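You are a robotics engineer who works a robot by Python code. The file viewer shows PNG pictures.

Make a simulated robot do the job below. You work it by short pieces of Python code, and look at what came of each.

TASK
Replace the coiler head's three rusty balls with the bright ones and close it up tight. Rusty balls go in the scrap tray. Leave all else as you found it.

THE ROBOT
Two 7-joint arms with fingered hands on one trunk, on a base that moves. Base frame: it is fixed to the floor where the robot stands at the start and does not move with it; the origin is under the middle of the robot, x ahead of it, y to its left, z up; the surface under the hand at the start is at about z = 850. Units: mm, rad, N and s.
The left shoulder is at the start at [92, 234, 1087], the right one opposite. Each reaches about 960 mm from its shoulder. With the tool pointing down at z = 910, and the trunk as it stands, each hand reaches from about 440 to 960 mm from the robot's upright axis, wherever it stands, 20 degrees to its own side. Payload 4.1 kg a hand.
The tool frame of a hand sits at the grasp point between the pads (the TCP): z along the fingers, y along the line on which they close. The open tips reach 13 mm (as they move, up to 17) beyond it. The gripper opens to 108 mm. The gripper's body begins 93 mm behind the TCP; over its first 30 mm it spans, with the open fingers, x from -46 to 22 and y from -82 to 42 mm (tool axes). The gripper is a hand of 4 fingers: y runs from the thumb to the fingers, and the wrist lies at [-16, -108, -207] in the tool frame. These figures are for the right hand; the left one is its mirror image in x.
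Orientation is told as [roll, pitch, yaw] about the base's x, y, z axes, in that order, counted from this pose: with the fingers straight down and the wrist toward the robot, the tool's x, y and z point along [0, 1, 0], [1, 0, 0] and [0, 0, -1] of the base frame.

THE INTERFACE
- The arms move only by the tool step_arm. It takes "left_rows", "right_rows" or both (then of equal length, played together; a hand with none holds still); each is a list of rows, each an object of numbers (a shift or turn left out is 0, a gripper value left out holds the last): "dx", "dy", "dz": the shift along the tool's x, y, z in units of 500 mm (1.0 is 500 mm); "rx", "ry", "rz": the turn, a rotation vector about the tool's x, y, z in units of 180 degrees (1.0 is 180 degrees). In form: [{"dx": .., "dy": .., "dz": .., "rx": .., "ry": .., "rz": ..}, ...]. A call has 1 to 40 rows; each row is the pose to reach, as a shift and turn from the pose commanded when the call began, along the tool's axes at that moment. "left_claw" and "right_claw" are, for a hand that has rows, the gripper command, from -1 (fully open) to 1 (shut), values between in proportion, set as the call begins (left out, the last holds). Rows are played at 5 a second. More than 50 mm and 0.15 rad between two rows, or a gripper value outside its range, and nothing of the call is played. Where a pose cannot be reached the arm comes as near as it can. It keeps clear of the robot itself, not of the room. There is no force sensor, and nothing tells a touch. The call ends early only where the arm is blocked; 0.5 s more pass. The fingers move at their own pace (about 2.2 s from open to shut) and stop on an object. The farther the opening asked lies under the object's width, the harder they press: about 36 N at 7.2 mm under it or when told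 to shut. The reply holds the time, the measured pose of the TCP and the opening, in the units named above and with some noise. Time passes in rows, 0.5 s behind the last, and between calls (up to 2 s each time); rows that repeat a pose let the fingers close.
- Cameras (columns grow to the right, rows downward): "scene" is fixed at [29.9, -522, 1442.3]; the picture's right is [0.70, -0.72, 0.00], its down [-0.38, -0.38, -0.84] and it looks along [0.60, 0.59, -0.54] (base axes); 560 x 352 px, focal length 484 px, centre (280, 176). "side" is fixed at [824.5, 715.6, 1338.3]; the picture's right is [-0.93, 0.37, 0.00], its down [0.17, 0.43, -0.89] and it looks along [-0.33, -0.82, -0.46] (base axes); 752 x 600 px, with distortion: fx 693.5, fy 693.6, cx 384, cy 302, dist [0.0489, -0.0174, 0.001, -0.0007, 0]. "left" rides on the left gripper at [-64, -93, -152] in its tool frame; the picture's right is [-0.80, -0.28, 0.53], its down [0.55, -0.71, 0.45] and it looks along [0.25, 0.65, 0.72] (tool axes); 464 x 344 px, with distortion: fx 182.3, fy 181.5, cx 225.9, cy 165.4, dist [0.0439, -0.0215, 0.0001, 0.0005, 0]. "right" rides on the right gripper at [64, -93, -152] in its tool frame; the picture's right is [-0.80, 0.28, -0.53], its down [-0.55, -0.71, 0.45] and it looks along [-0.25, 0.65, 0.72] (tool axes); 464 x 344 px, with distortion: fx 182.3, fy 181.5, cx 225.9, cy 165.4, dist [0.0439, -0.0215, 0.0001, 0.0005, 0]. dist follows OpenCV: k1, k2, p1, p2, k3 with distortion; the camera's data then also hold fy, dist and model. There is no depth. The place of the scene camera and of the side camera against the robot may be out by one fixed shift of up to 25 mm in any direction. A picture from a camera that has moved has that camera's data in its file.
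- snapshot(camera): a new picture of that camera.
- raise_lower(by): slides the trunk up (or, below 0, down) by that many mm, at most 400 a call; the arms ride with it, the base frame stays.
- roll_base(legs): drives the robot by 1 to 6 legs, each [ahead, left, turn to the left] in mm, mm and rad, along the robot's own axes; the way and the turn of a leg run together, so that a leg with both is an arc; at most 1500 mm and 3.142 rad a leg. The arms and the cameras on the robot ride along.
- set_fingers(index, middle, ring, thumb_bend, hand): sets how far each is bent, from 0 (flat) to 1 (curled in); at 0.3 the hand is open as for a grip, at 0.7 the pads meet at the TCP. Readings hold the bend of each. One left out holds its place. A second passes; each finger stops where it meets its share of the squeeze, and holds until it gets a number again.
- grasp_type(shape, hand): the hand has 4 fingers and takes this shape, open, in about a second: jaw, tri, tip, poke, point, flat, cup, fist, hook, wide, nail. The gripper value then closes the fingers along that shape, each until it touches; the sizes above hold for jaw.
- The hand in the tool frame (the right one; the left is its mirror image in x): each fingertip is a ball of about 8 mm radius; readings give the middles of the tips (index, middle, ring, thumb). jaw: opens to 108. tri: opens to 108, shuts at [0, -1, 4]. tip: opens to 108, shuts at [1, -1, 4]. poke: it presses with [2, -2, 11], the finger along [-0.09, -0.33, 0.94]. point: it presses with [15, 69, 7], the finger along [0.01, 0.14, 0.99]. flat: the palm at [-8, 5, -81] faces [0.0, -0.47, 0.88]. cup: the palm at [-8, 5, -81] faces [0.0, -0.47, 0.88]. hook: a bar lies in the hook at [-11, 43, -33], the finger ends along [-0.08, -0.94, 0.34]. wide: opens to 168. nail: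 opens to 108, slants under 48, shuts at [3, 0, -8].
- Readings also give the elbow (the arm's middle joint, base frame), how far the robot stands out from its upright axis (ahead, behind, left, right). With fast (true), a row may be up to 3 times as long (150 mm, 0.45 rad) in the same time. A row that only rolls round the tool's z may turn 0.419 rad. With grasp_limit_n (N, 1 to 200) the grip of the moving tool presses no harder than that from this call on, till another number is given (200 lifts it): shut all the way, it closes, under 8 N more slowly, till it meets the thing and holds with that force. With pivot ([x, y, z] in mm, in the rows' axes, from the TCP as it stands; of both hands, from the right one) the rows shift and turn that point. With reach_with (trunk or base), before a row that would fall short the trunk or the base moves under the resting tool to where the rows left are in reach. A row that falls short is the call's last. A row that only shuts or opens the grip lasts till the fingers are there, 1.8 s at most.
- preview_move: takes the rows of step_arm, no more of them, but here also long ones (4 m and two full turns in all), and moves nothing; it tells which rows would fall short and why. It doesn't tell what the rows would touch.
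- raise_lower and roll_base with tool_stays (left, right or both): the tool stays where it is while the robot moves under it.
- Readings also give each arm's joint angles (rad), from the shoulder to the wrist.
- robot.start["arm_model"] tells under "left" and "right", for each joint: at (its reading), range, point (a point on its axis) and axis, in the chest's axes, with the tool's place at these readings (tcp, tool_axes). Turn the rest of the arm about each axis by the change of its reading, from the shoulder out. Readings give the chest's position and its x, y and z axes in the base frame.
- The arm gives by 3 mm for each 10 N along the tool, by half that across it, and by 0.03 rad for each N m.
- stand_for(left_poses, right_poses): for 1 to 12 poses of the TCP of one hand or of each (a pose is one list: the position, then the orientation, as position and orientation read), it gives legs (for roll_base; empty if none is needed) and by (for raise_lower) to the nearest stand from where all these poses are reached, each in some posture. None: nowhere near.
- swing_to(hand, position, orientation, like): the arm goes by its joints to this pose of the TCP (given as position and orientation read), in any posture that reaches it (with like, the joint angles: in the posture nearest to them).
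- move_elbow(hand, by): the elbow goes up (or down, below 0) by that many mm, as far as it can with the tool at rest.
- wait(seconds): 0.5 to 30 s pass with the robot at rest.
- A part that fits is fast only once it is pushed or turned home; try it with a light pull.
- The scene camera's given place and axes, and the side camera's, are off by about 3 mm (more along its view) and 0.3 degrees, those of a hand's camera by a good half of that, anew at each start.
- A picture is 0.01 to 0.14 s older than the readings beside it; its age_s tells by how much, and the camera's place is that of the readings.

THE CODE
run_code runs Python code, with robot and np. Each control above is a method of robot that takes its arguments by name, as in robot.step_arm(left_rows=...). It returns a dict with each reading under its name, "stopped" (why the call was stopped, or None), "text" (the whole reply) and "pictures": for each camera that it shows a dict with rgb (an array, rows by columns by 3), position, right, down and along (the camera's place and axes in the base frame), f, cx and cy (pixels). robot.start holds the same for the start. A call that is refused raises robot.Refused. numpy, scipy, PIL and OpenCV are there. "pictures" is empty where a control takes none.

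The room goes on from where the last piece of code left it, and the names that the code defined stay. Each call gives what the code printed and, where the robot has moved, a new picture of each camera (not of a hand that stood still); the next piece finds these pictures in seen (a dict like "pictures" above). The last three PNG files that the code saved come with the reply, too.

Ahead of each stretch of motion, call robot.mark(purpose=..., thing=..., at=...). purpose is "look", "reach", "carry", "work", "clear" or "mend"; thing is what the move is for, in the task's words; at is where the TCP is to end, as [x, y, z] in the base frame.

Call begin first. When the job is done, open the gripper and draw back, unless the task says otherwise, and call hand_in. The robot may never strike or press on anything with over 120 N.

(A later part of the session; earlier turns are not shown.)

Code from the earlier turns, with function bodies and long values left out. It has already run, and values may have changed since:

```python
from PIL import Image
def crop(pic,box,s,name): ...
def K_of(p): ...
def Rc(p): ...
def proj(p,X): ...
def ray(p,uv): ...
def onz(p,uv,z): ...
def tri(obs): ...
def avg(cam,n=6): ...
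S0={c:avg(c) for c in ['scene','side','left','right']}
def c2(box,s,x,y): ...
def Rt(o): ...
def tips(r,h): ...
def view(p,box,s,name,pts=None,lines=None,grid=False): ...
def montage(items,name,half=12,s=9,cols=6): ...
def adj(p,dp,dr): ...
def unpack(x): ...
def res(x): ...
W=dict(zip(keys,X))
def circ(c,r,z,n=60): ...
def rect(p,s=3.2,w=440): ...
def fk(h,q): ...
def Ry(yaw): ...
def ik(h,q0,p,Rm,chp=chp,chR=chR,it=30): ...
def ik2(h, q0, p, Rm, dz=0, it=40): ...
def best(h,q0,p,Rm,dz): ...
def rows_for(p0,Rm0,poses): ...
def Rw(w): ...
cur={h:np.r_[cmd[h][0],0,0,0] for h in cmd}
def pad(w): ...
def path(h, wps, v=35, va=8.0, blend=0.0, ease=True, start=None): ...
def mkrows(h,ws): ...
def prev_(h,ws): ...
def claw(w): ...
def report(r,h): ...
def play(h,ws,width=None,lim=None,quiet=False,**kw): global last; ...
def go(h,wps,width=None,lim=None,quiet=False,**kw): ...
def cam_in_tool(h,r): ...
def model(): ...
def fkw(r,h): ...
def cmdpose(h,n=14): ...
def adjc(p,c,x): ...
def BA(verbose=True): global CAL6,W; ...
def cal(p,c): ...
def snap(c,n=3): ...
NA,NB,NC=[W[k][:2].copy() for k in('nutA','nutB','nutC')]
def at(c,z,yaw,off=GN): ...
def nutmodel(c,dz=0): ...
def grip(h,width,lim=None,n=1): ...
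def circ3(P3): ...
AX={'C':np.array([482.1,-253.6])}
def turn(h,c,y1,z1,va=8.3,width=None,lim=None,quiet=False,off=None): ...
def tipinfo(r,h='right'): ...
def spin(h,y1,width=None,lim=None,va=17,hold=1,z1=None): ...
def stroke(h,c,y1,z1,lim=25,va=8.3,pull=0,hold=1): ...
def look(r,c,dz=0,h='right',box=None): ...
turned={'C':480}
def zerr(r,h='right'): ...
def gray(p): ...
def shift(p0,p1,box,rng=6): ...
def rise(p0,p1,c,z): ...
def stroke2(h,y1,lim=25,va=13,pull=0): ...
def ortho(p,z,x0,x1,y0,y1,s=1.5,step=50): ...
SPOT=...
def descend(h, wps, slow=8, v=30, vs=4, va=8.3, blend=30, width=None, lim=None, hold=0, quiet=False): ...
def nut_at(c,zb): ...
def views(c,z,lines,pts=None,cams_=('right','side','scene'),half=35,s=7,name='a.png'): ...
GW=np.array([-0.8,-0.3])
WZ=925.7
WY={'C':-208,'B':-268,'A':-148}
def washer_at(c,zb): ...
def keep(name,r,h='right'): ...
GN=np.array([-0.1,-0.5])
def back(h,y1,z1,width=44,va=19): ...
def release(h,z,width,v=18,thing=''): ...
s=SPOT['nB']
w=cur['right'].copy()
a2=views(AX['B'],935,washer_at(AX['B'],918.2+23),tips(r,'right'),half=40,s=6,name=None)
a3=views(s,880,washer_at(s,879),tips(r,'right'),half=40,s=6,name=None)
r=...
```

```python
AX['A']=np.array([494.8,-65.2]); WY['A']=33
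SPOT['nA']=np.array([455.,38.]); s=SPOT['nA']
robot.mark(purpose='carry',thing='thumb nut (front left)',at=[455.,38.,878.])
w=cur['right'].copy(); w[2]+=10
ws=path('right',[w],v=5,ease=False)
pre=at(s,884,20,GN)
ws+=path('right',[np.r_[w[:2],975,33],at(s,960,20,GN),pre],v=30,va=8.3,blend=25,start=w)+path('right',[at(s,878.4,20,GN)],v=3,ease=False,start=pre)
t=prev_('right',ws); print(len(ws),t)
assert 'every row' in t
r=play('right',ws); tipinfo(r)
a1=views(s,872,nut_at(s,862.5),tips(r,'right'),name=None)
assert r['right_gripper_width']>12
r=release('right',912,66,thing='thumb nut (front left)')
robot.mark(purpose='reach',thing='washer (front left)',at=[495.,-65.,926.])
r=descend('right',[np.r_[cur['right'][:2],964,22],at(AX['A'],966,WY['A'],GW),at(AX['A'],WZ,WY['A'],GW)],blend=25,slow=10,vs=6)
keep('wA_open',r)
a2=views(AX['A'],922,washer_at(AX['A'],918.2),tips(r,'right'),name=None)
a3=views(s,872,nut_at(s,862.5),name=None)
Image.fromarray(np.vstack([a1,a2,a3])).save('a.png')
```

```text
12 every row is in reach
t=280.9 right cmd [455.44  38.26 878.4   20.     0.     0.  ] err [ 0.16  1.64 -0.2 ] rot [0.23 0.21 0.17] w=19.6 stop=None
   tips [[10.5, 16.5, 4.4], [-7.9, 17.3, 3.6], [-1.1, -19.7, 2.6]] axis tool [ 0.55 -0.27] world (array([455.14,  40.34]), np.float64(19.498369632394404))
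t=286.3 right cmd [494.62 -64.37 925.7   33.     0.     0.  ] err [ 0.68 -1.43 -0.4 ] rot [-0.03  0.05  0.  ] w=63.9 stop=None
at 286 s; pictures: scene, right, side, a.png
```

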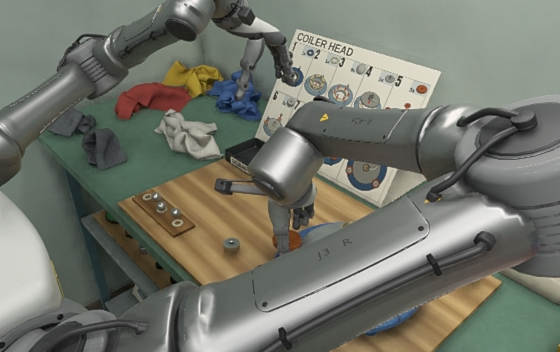

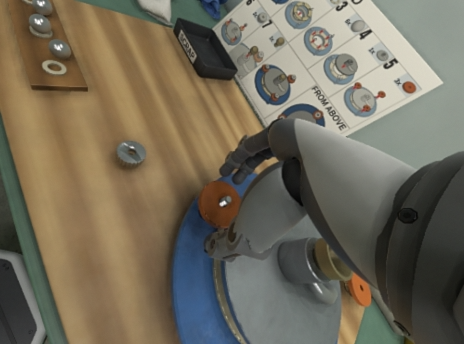

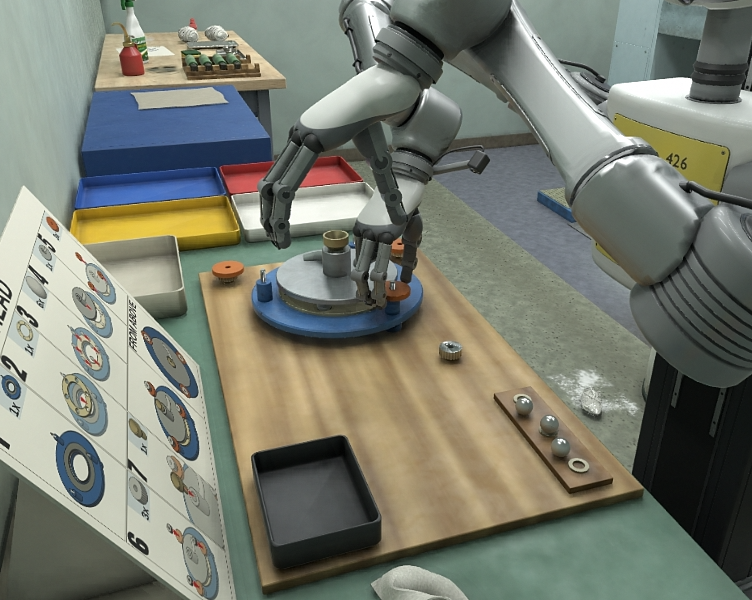

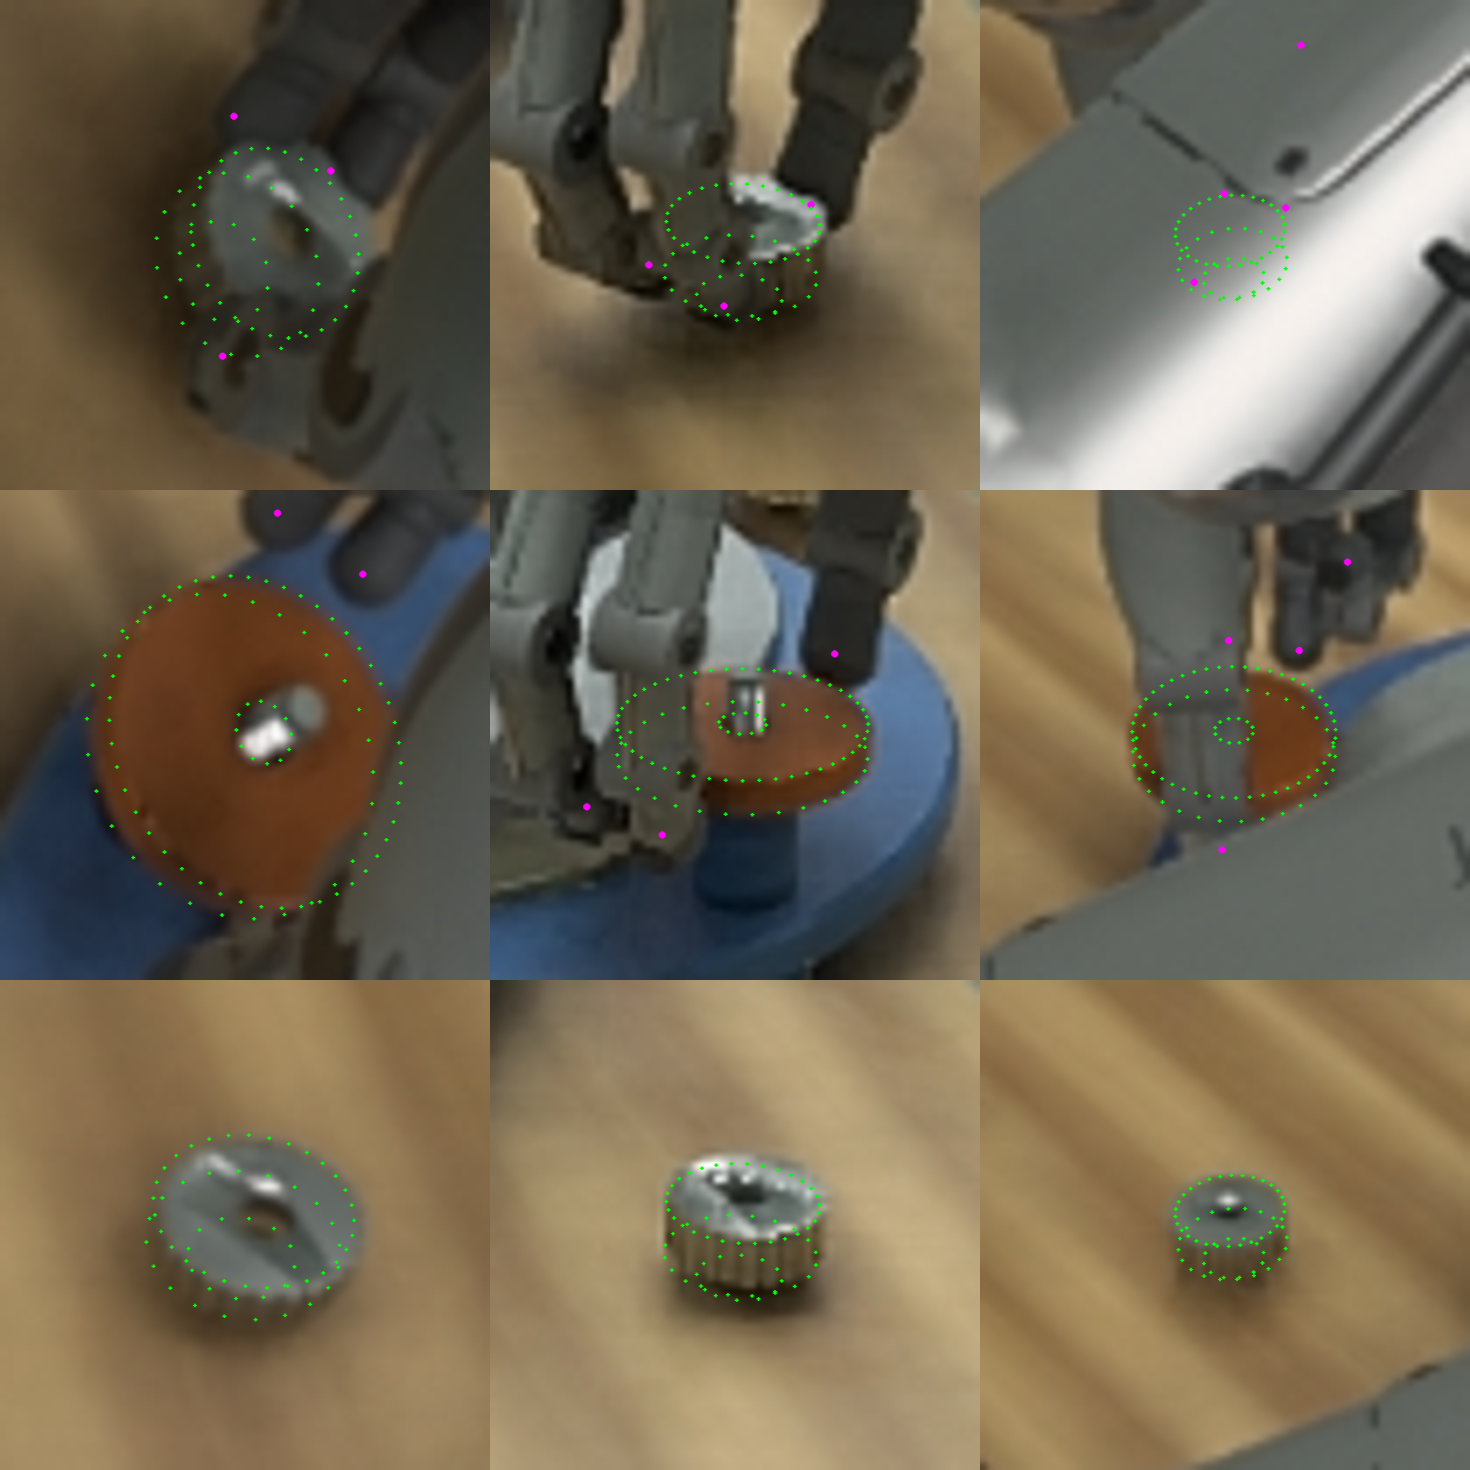

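```python
SPOT['nA']=np.array([454.7,37.4]); s=SPOT['nA']
r=grip('right',0,lim=10); tipinfo(r); keep('wA_grip',r)
robot.mark(purpose='carry',thing='washer (front left)',at=[455.,37.,886.])
w=cur['right'].copy(); w[2]+=23
r=go('right',[w],v=7); tipinfo(r); keep('wA_up',r)
a2=views(AX['A'],935,washer_at(AX['A'],918.2+23),tips(r,'right'),half=40,s=6,name=None)
assert r['right_gripper_width']>35
r=descend('right',[np.r_[cur['right'][:2],965,33],at(s,955,20,GW),at(s,886.6,20,GW)],blend=22,slow=6,vs=3)
tipinfo(r); keep('wA_down',r)
a3=views(s,880,washer_at(s,879.8),tips(r,'right'),half=40,s=6,name=None)
r=release('right',916,62,v=16,thing='washer (front left)')
HUB=np.array([542.3,-162.9])
robot.mark(purpose='reach',thing='top plate of the coiler head, by its hub',at=[542.,-163.,947.])
r=go('right',[np.r_[cur['right'][:2],1005,16],at(HUB,1010,0,GW),at(HUB,998,0,GW)],blend=35,v=35)
Image.fromarray(np.vstack([a2,a3])).save('a.png')
views(HUB,945,[circ(HUB,20,954,30),circ(HUB,20,918,30),circ(HUB,18.5,975,30),circ(HUB,90,917.5,90)],tips(r,'right'),half=80,s=3,name='b.png');
```

```text
t=287.8 right cmd [494.62 -64.37 925.7   33.     0.     0.  ] err [ 0.48 -1.53 -0.3 ] rot [-0.01  0.13 -0.23] w=44.6 stop=None
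   tips [[8.7, 28.0, 5.2], [-8.9, 29.2, 3.9], [-3.5, -30.5, 2.1]] axis tool [-2.07 -0.28] world (array([495.98, -67.79]), np.float64(30.25529731667163))
t=289.3 right cmd [494.62 -64.37 948.7   33.     0.     0.  ] err [-0.12 -0.53  0.1 ] rot [-0.01  0.13 -0.23] w=42.9 stop=None
   tips [[8.7, 28.0, 5.2], [-8.9, 28.0, 3.9], [-3.5, -30.5, 2.1]] axis tool [-0.1  -0.69] world (array([493.97, -65.36]), np.float64(30.00388469111025))
t=291.8 right cmd [454.71  38.25 886.6   20.     0.     0.  ] err [0.39 2.75 1.4 ] rot [ 0.05  0.02 -0.12] w=42.2 stop=None
   tips [[10.9, 27.2, 5.3], [-10.2, 28.7, 4.1], [-3.5, -30.5, 2.1]] axis tool [-1.66 -0.31] world (array([455.37,  39.34]), np.float64(30.24373107497656))
t=296.5 right cmd [ 542.6 -162.1  998.     0.     0.     0. ] err [ 0.   1.4 -0.3] rot [0.29 0.34 0.17] w=62.8 stop=None
at 297 s; pictures: scene, right, side, a.png, b.png
```

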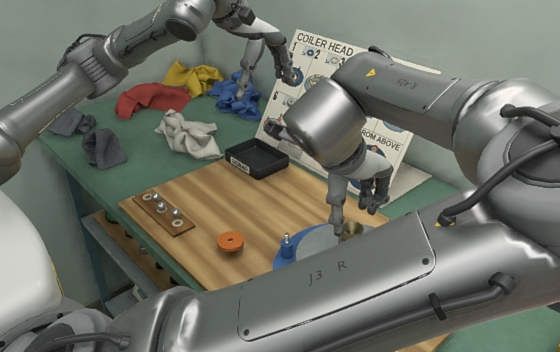

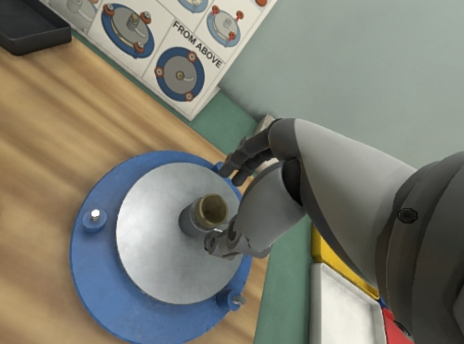

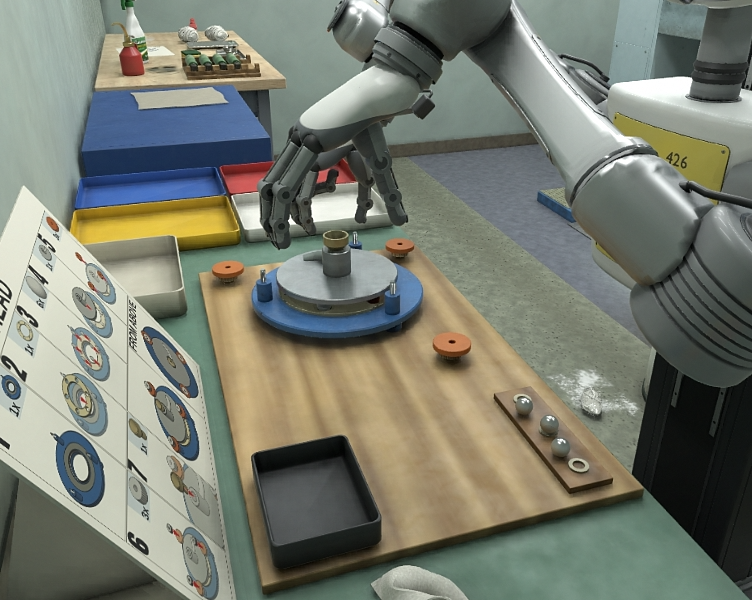

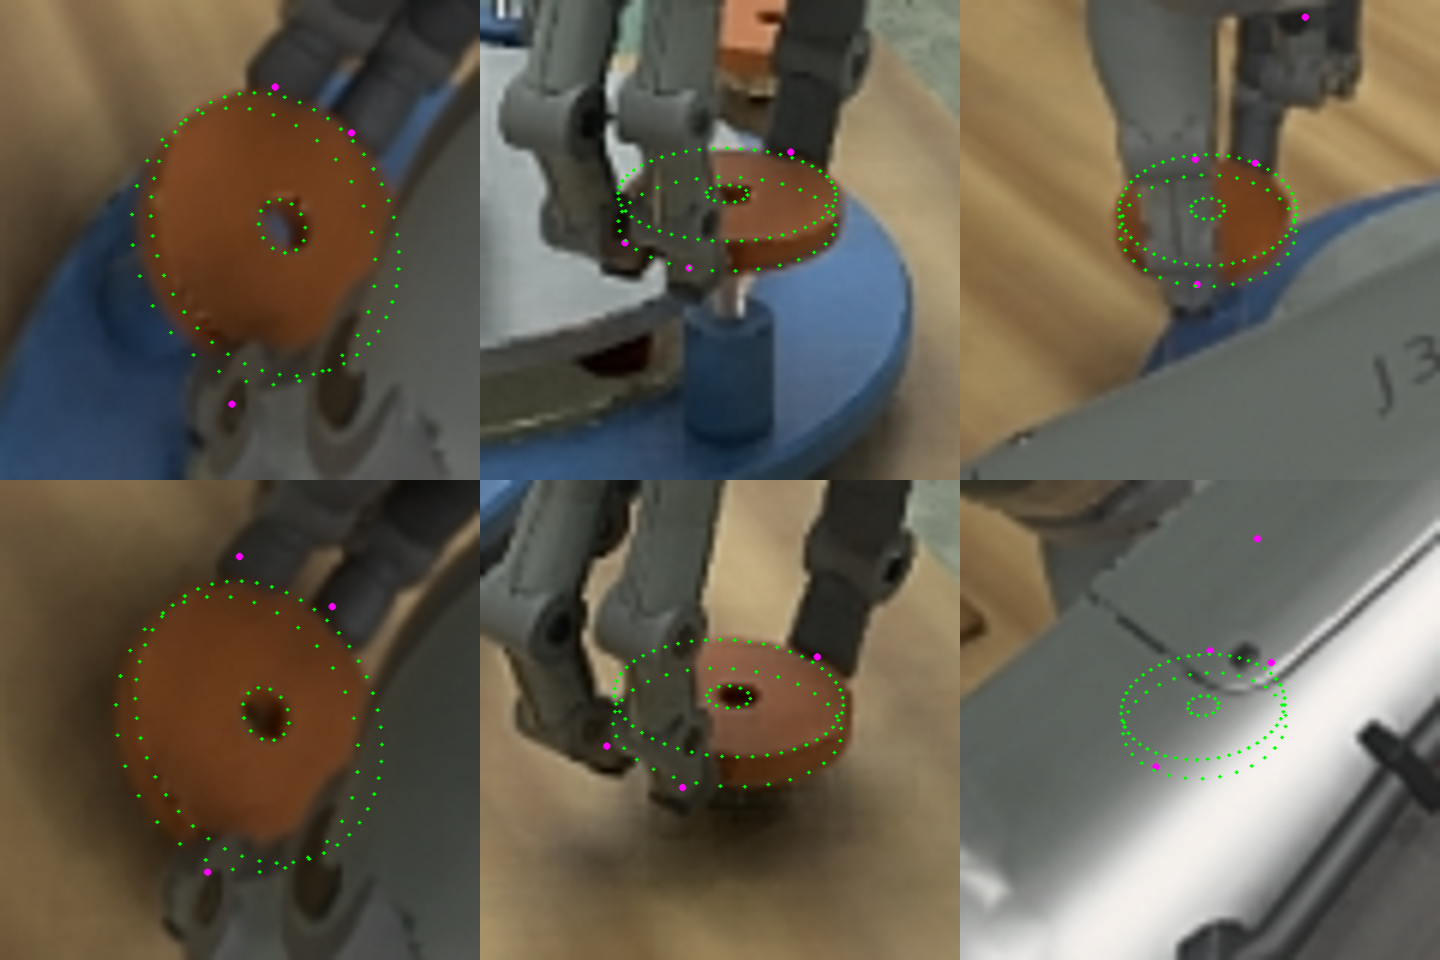

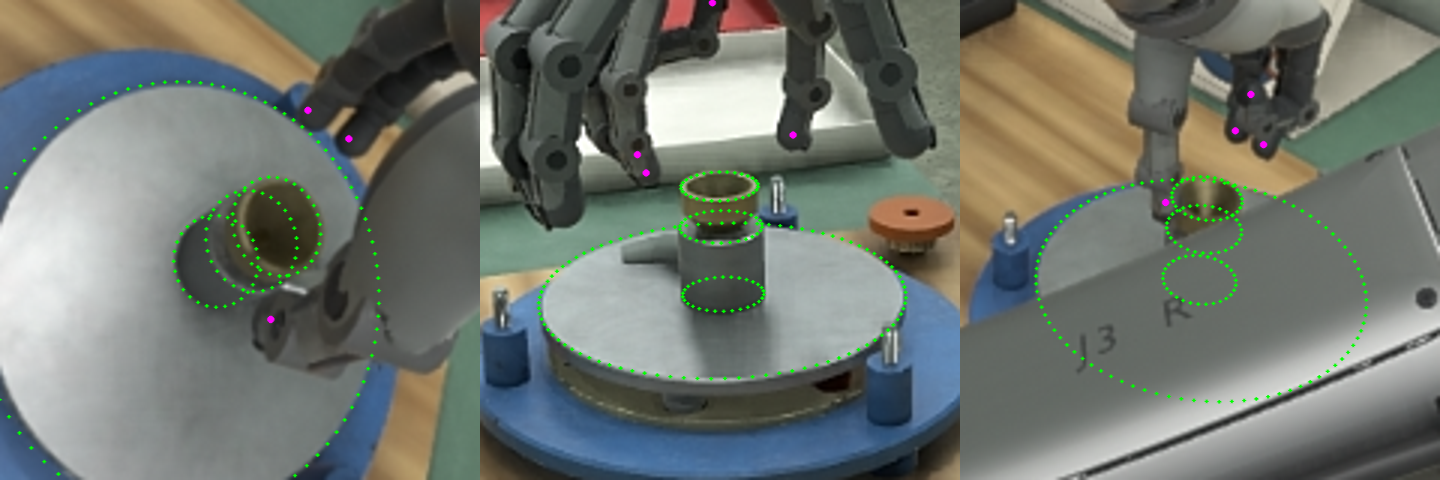

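```python
r=go('right',[at(HUB+[0,-0.5],945,0,GW)],v=18); keep('pl_open',r)
r=grip('right',0,lim=200); tipinfo(r); keep('pl_grip',r)
robot.mark(purpose='carry',thing='top plate of the coiler head',at=[542.,-163.,975.])
w=cur['right'].copy(); w[2]+=30
r=go('right',[w],v=6); tipinfo(r); keep('pl_up',r)
view(snap('side'),(235,170,435,350),6,'a.png',lines=[circ(HUB,90,947.5,90)]);
view(snap('right'),(60,100,330,344),4,'b.png');
```

```text
t=298.0 right cmd [ 542.6 -162.6  945.     0.     0.     0. ] err [ 0.1  0.1 -0.2] rot [0.23 0.23 0.17] w=62.8 stop=None
t=299.7 right cmd [ 542.6 -162.6  945.     0.     0.     0. ] err [ 0.2  0.2 -0.2] rot [0.23 0.23 0.17] w=35.7 stop=None
   tips [[9.1, 22.8, 4.1], [-9.3, 23.9, 4.0], [-1.7, -26.9, 2.7]] axis tool [-1.55 -0.91] world (array([ 541.88, -163.94]), np.float64(25.988583956393843))
t=302.2 right cmd [ 542.6 -162.6  975.     0.     0.     0. ] err [ 0.2 -0.4  0.7] rot [0.   0.   0.29] w=27.4 stop=None
   tips [[9.1, 22.8, 4.1], [-11.4, 23.7, 4.1], [-1.6, -25.0, 3.1]] axis tool [-2.16  0.22] world (array([ 543.03, -165.16]), np.float64(25.229395477228714))
at 302 s; pictures: scene, right, side, a.png, b.png
```

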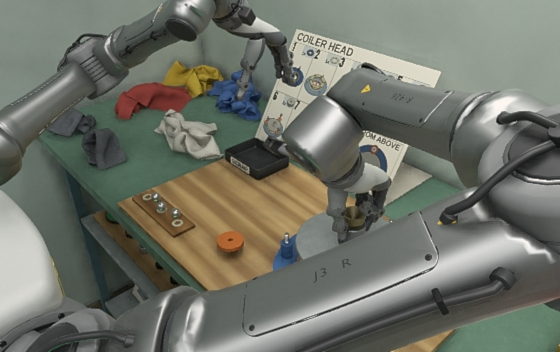

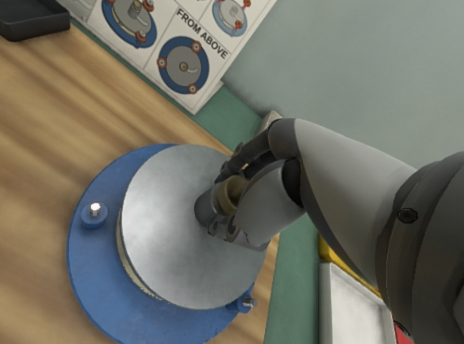

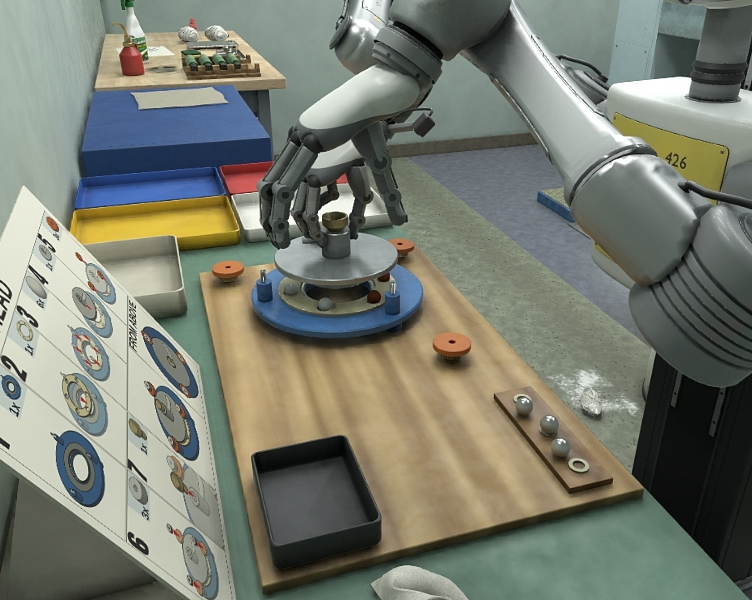

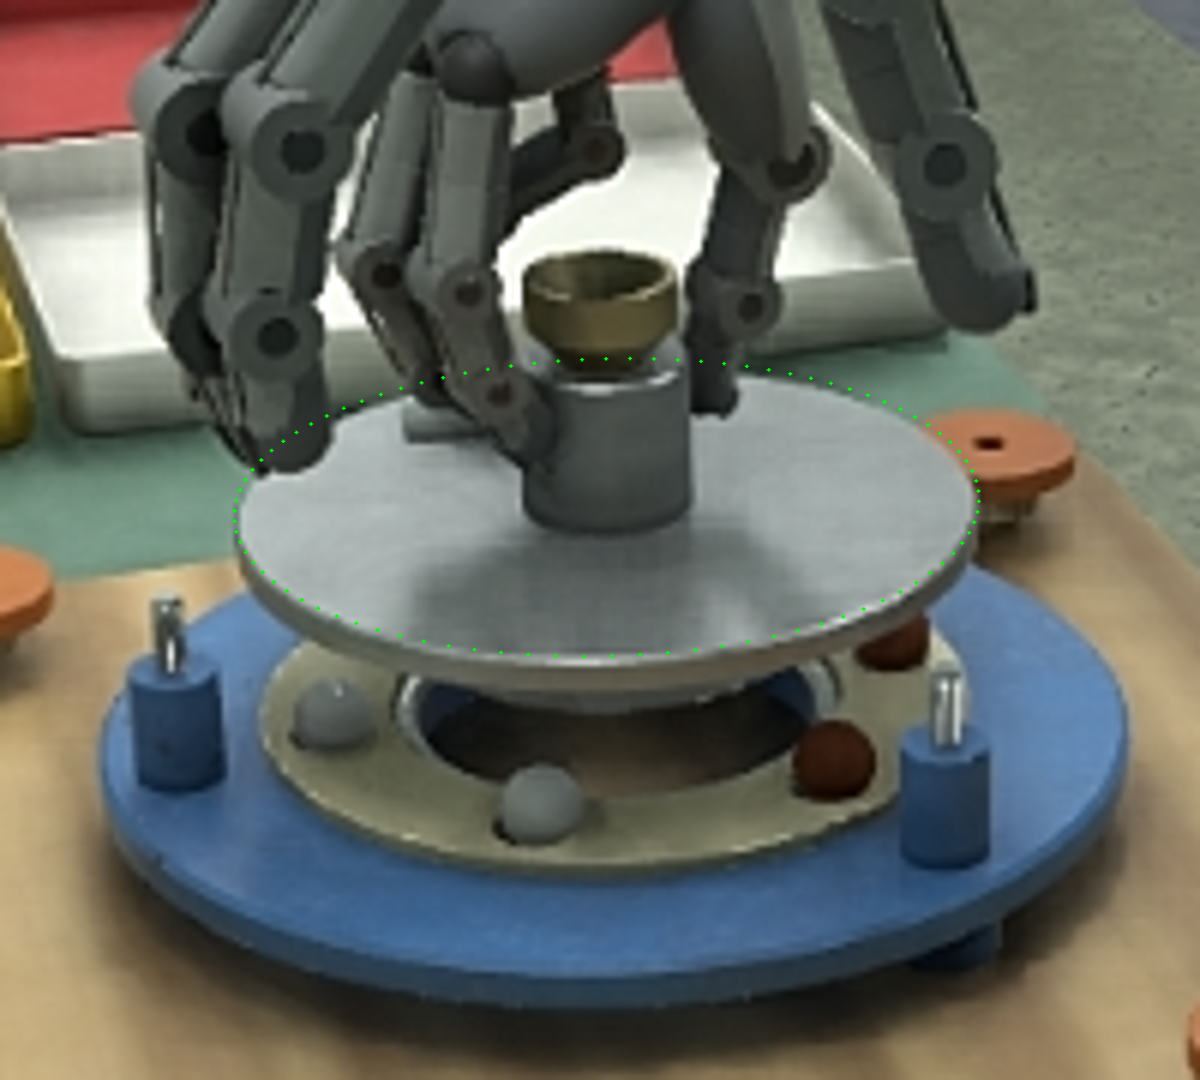

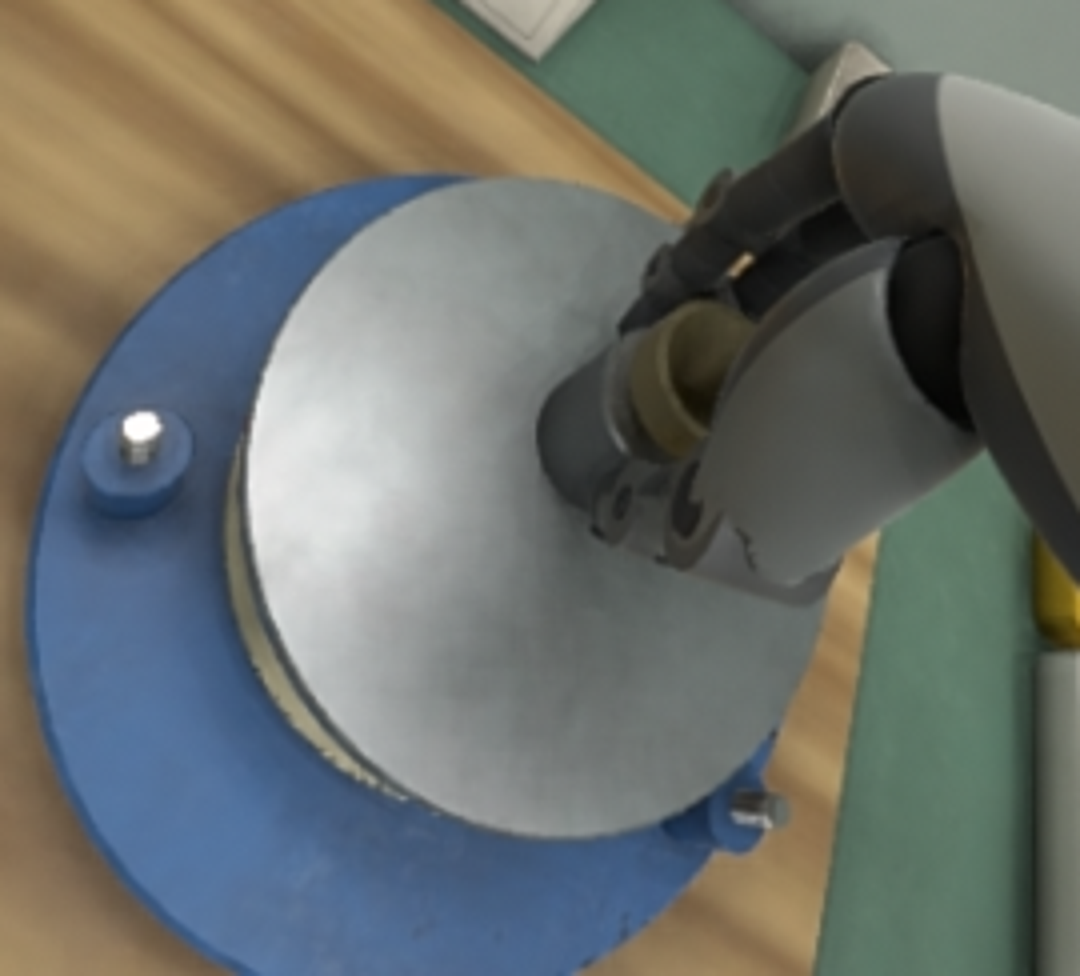

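```python
ps=snap('side'); uv=c2((235,170),6,600,712)
for z in (905,910,915,920,925):
    q=onz(ps,uv,z); print(z,np.linalg.norm(q[:2]-HUB).round(1))
robot.mark(purpose='carry',thing='top plate of the coiler head (held aside)',at=[570.,-480.,1015.])
ws=path('right',[np.r_[cur['right'][:2],1022,0],[570,-480,1018,0]],v=24,blend=25)
t=prev_('right',ws); print(len(ws),t); assert 'every row' in t
r=play('right',ws); tipinfo(r); keep('pl_aside',r); print(r['right_elbow'])
ps=snap('side',5); pc=snap('scene',5)
view(ps,(245,235,430,345),7,'a.png'); view(pc,(265,205,435,340),7,'b.png');
```

```text
905 32.9
910 42.9
915 53.0
920 63.0
925 73.0
17 every row is in reach
t=306.9 right cmd [ 570. -480. 1018.    0.    0.    0.] err [ 0.   1.4 -0.6] rot [0.   0.   0.29] w=26.3 stop=None
   tips [[11.7, 21.8, 4.7], [-8.2, 23.9, 4.6], [-1.6, -25.0, 3.1]] axis tool [-0.66  0.02] world (array([ 570.03, -479.26]), np.float64(25.04010253221115))
[141.2, -593.6, 1214.2]
at 307 s; pictures: scene, right, side, a.png, b.png
```

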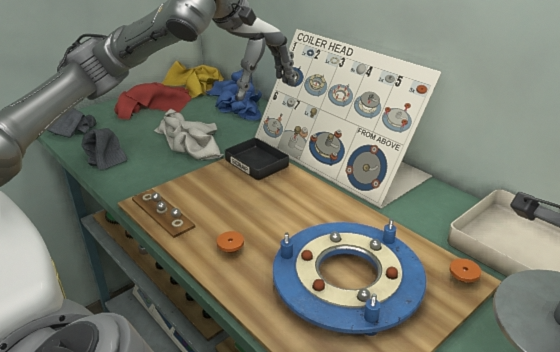

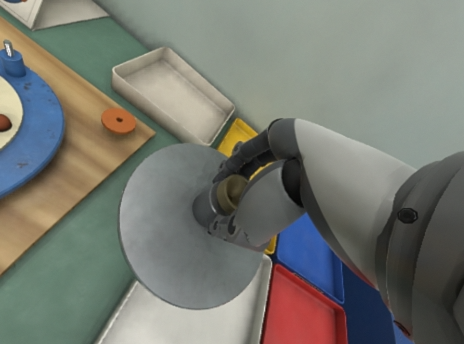

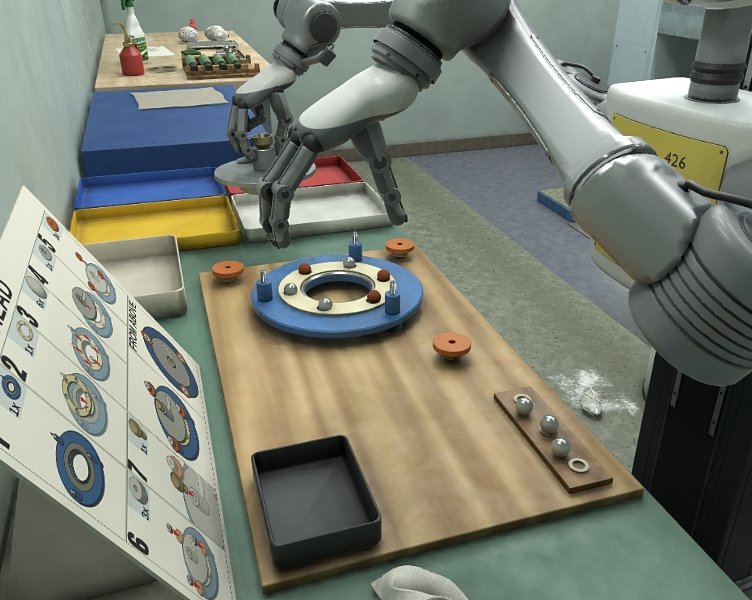

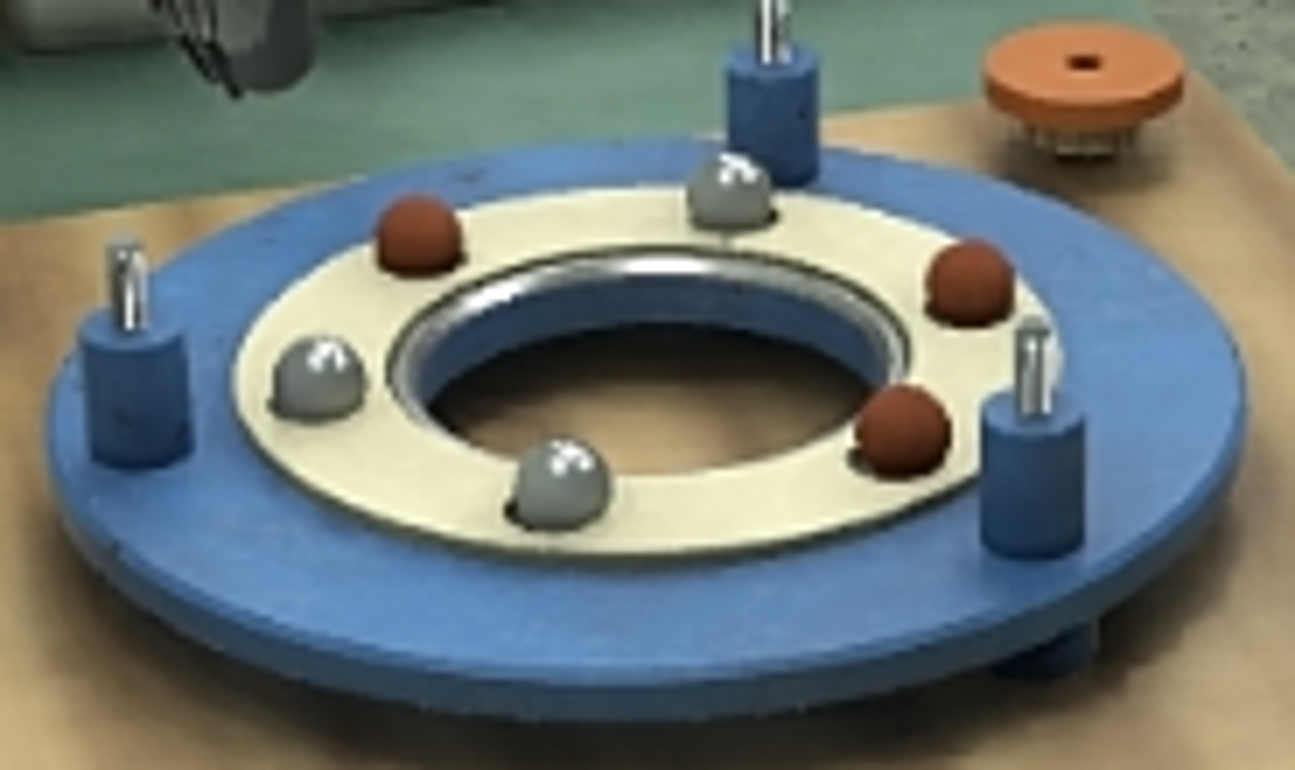

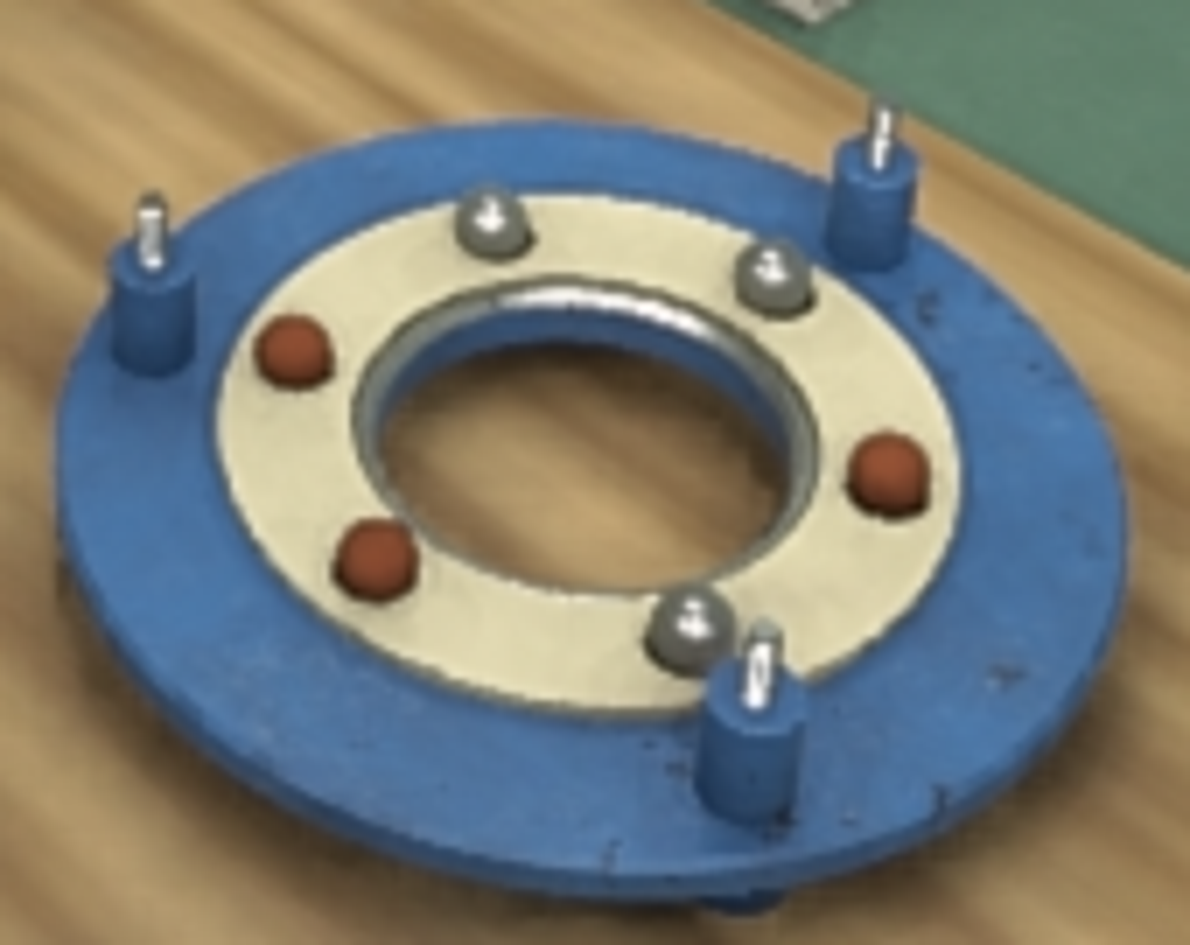

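```python
OPEN={'side':ps,'scene':pc}
bs_,bc_=(245,235),(265,205)
BL={'r1':((904,430),(294,351)),'r2':((970,282),(376,558)),'r3':((418,236),(888,472)),'g1':((562,482),(491,223)),'g2':((319,379),(771,277)),'g3':((730,192),(692,628))}
B={}
for k,(a_,b_) in BL.items():
    X_,res_=tri([(ps,c2(bs_,7,*a_)),(pc,c2(bc_,7,*b_))]); B[k]=X_
    d=X_[:2]-HUB; print(k,X_,res_,np.linalg.norm(d).round(1),np.degrees(np.arctan2(d[1],d[0])).round(1))
print('mean',np.mean(list(B.values()),0))
ST={'A':((1033,326),(152,200)),'B':((125,244),(884,105)),'C':(None,(764,630))}
for k,(a_,b_) in ST.items():
    if a_: print(k,tri([(ps,c2(bs_,7,*a_)),(pc,c2(bc_,7,*b_))]))
def sph(p,X,r,n=30):
    v=X-p['position']; v/=np.linalg.norm(v); a=np.cross(v,[0,0,1]); a/=np.linalg.norm(a); b=np.cross(v,a); t=np.linspace(0,2*np.pi,n,endpoint=False)
    return X+r*(np.cos(t)[:,None]*a+np.sin(t)[:,None]*b)
cm=np.mean(list(B.values()),0)
Lc=[circ(cm,87,896,120),circ(cm,55,896,80)]
view(ps,(245,235,430,345),7,'a.png',lines=[sph(ps,X_,9.5) for X_ in B.values()]+Lc); view(pc,(265,205,435,340),7,'b.png',lines=[sph(pc,X_,9.5) for X_ in B.values()]+Lc)
c0=cal(S0['side'],'side')
im=np.vstack([view(c0,(490,385,620,495),6,None,lines=[sph(ps,W['ball%d'%i],9.5) for i in range(3)]),view(ps,(490,385,620,495),6,None,lines=[sph(ps,W['ball%d'%i],9.5) for i in range(3)])]); Image.fromarray(im).save('c.png')
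```

```text
r1 [508.52 -98.84 899.62] [0.1 0.1] 72.4 117.8
r2 [ 469.67 -158.9   899.73] [0. 0.] 72.7 176.8
r3 [ 574.2  -226.49  899.61] [0.2 0.2] 71.1 -63.4
g1 [ 580.2  -102.65  899.66] [0.2 0.2] 71.2 57.8
g2 [ 613.   -166.22  899.33] [0.2 0.2] 70.8 -2.7
g3 [ 502.29 -223.03  899.7 ] [0.1 0.1] 72.2 -123.6
mean [ 541.31 -162.69  899.61]
A (array([494.2 , -64.66, 936.02]), array([0., 0.]))
B (array([ 650.14, -170.04,  935.12]), array([0.2, 0.2]))
at 307 s; pictures: a.png, b.png, c.png
```

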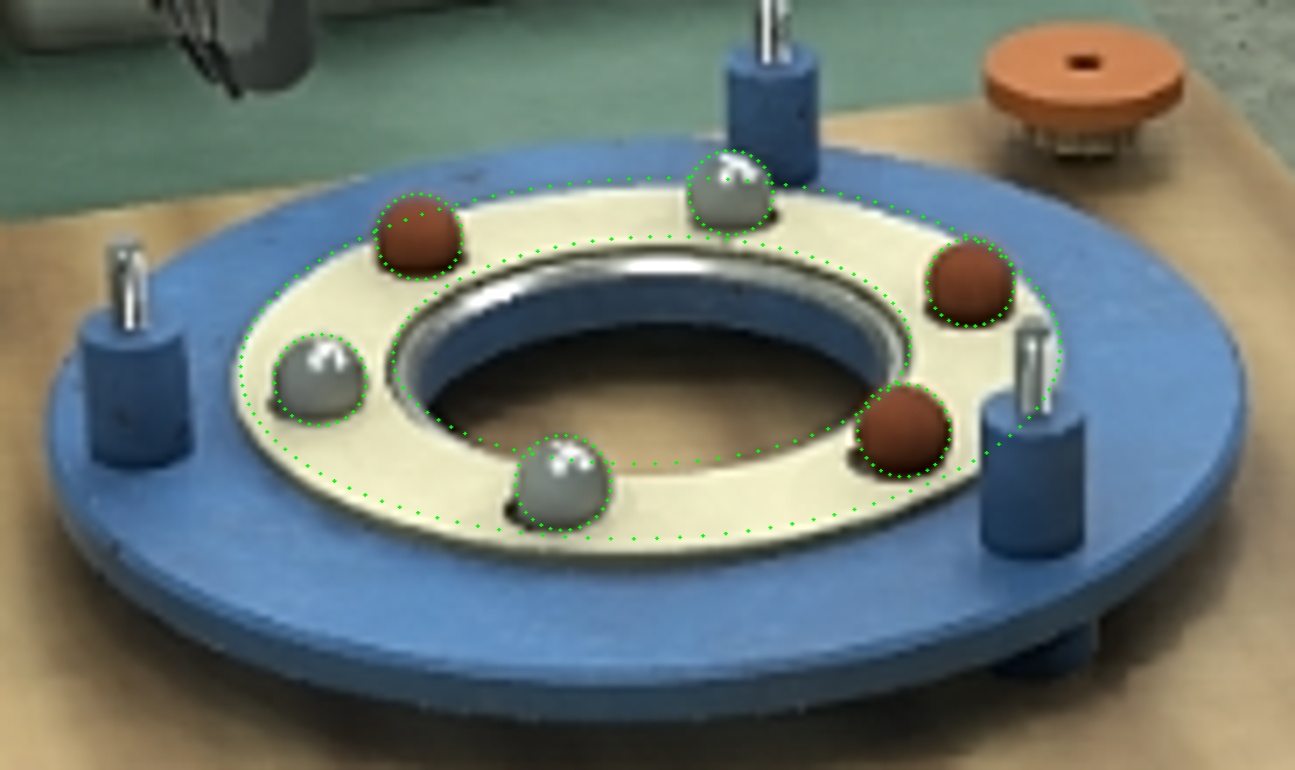

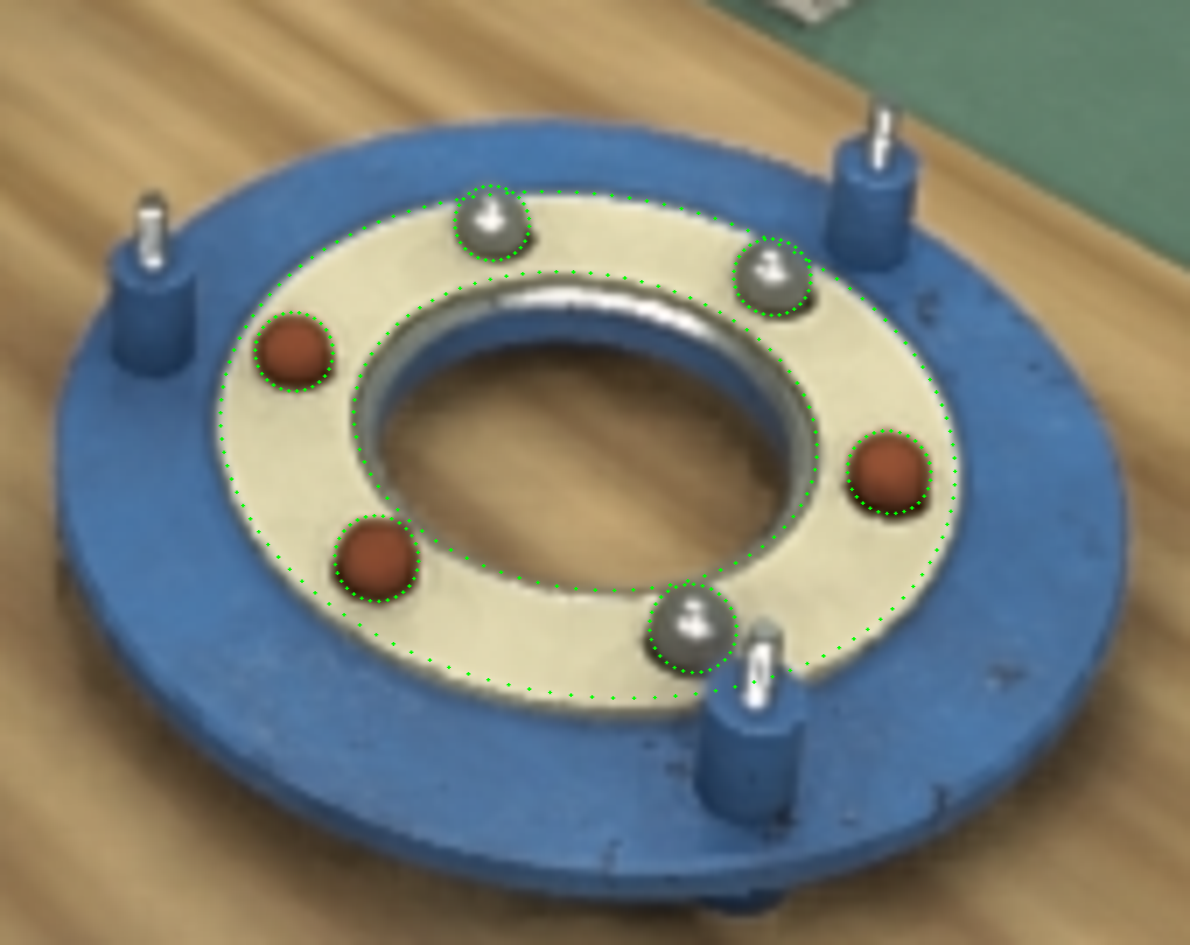

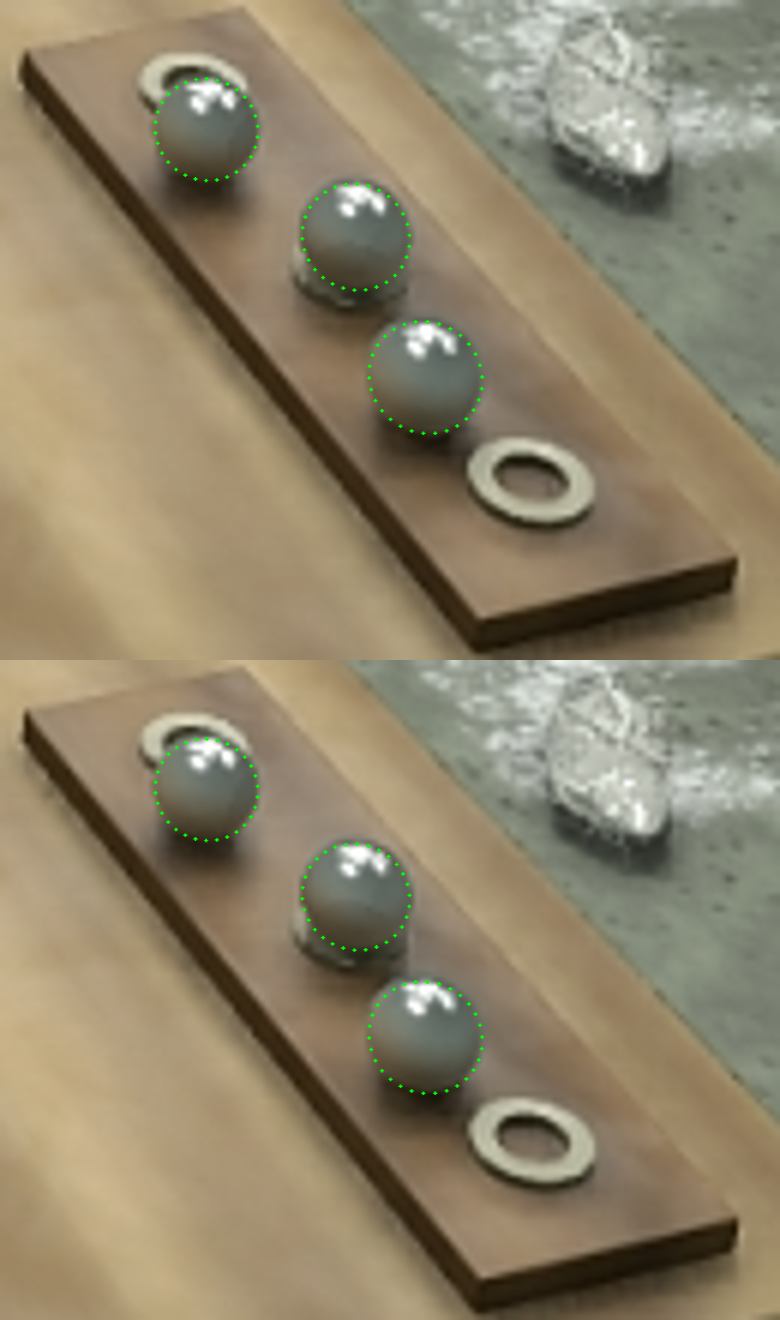

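```python
robot.mark(purpose='reach',thing='first rusty ball',at=[508.5,-98.8,908.])
r=robot.grasp_type(shape='tri',hand='left'); last=r
GB=np.array([0.5,0.3])
def atl(c,z,yaw,tilt=0,off=None):
    off=GB if off is None else off
    w=np.r_[0,0,z,yaw,tilt,0]; d=Rw(w)@np.r_[off,7.0]; w[:2]=np.array(c[:2])-d[:2]; return w
ws=path('left',[atl(B['r1'],1000,3),atl(B['r1'],945,3,-2)],v=35,blend=30)
t=prev_('left',ws); print(len(ws),t); assert 'every row' in t
r=play('left',ws,width=32); print(r['left_fingertips'],r['left_joint angles'])
def balls_ov(p,Xs): return [sph(p,X_,9.8,20) for X_ in Xs]
def viewsb(X_,r,h='left',half=35,s=7,name='a.png',extra=[],cams_=None,dz=0):
    ims=[]
    for k in cams_ or (h,'side','scene'):
        p=snap(k); u=proj(p,X_+[0,0,dz])[0].astype(int)
        ims.append(view(p,(u[0]-half,u[1]-half,u[0]+half,u[1]+half),s,None,pts=tips(r,h),lines=balls_ov(p,[X_]+extra)))
    im=np.hstack(ims)
    if name: Image.fromarray(im).save(name)
    return im
viewsb(B['r1'],r,half=48,s=5,extra=[B['g1'],B['r2']],dz=15);
```

```text
11 every row is in reach
t=311.2 left cmd [508. -99. 945.   3.  -2.   0.] err [-0.4  1.5  0. ] rot [ 0.17  0.   -0.13] w=31.4 stop=None
[[-9.4, 22.7, 4.8], [9.4, 24.9, 4.5], [27.4, -7.5, -59.7], [1.0, -22.7, 3.1]] [1.766, 0.487, -1.4, 2.21, 1.127, -1.721, 2.128]
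at 311 s; pictures: scene, left, side, a.png
```

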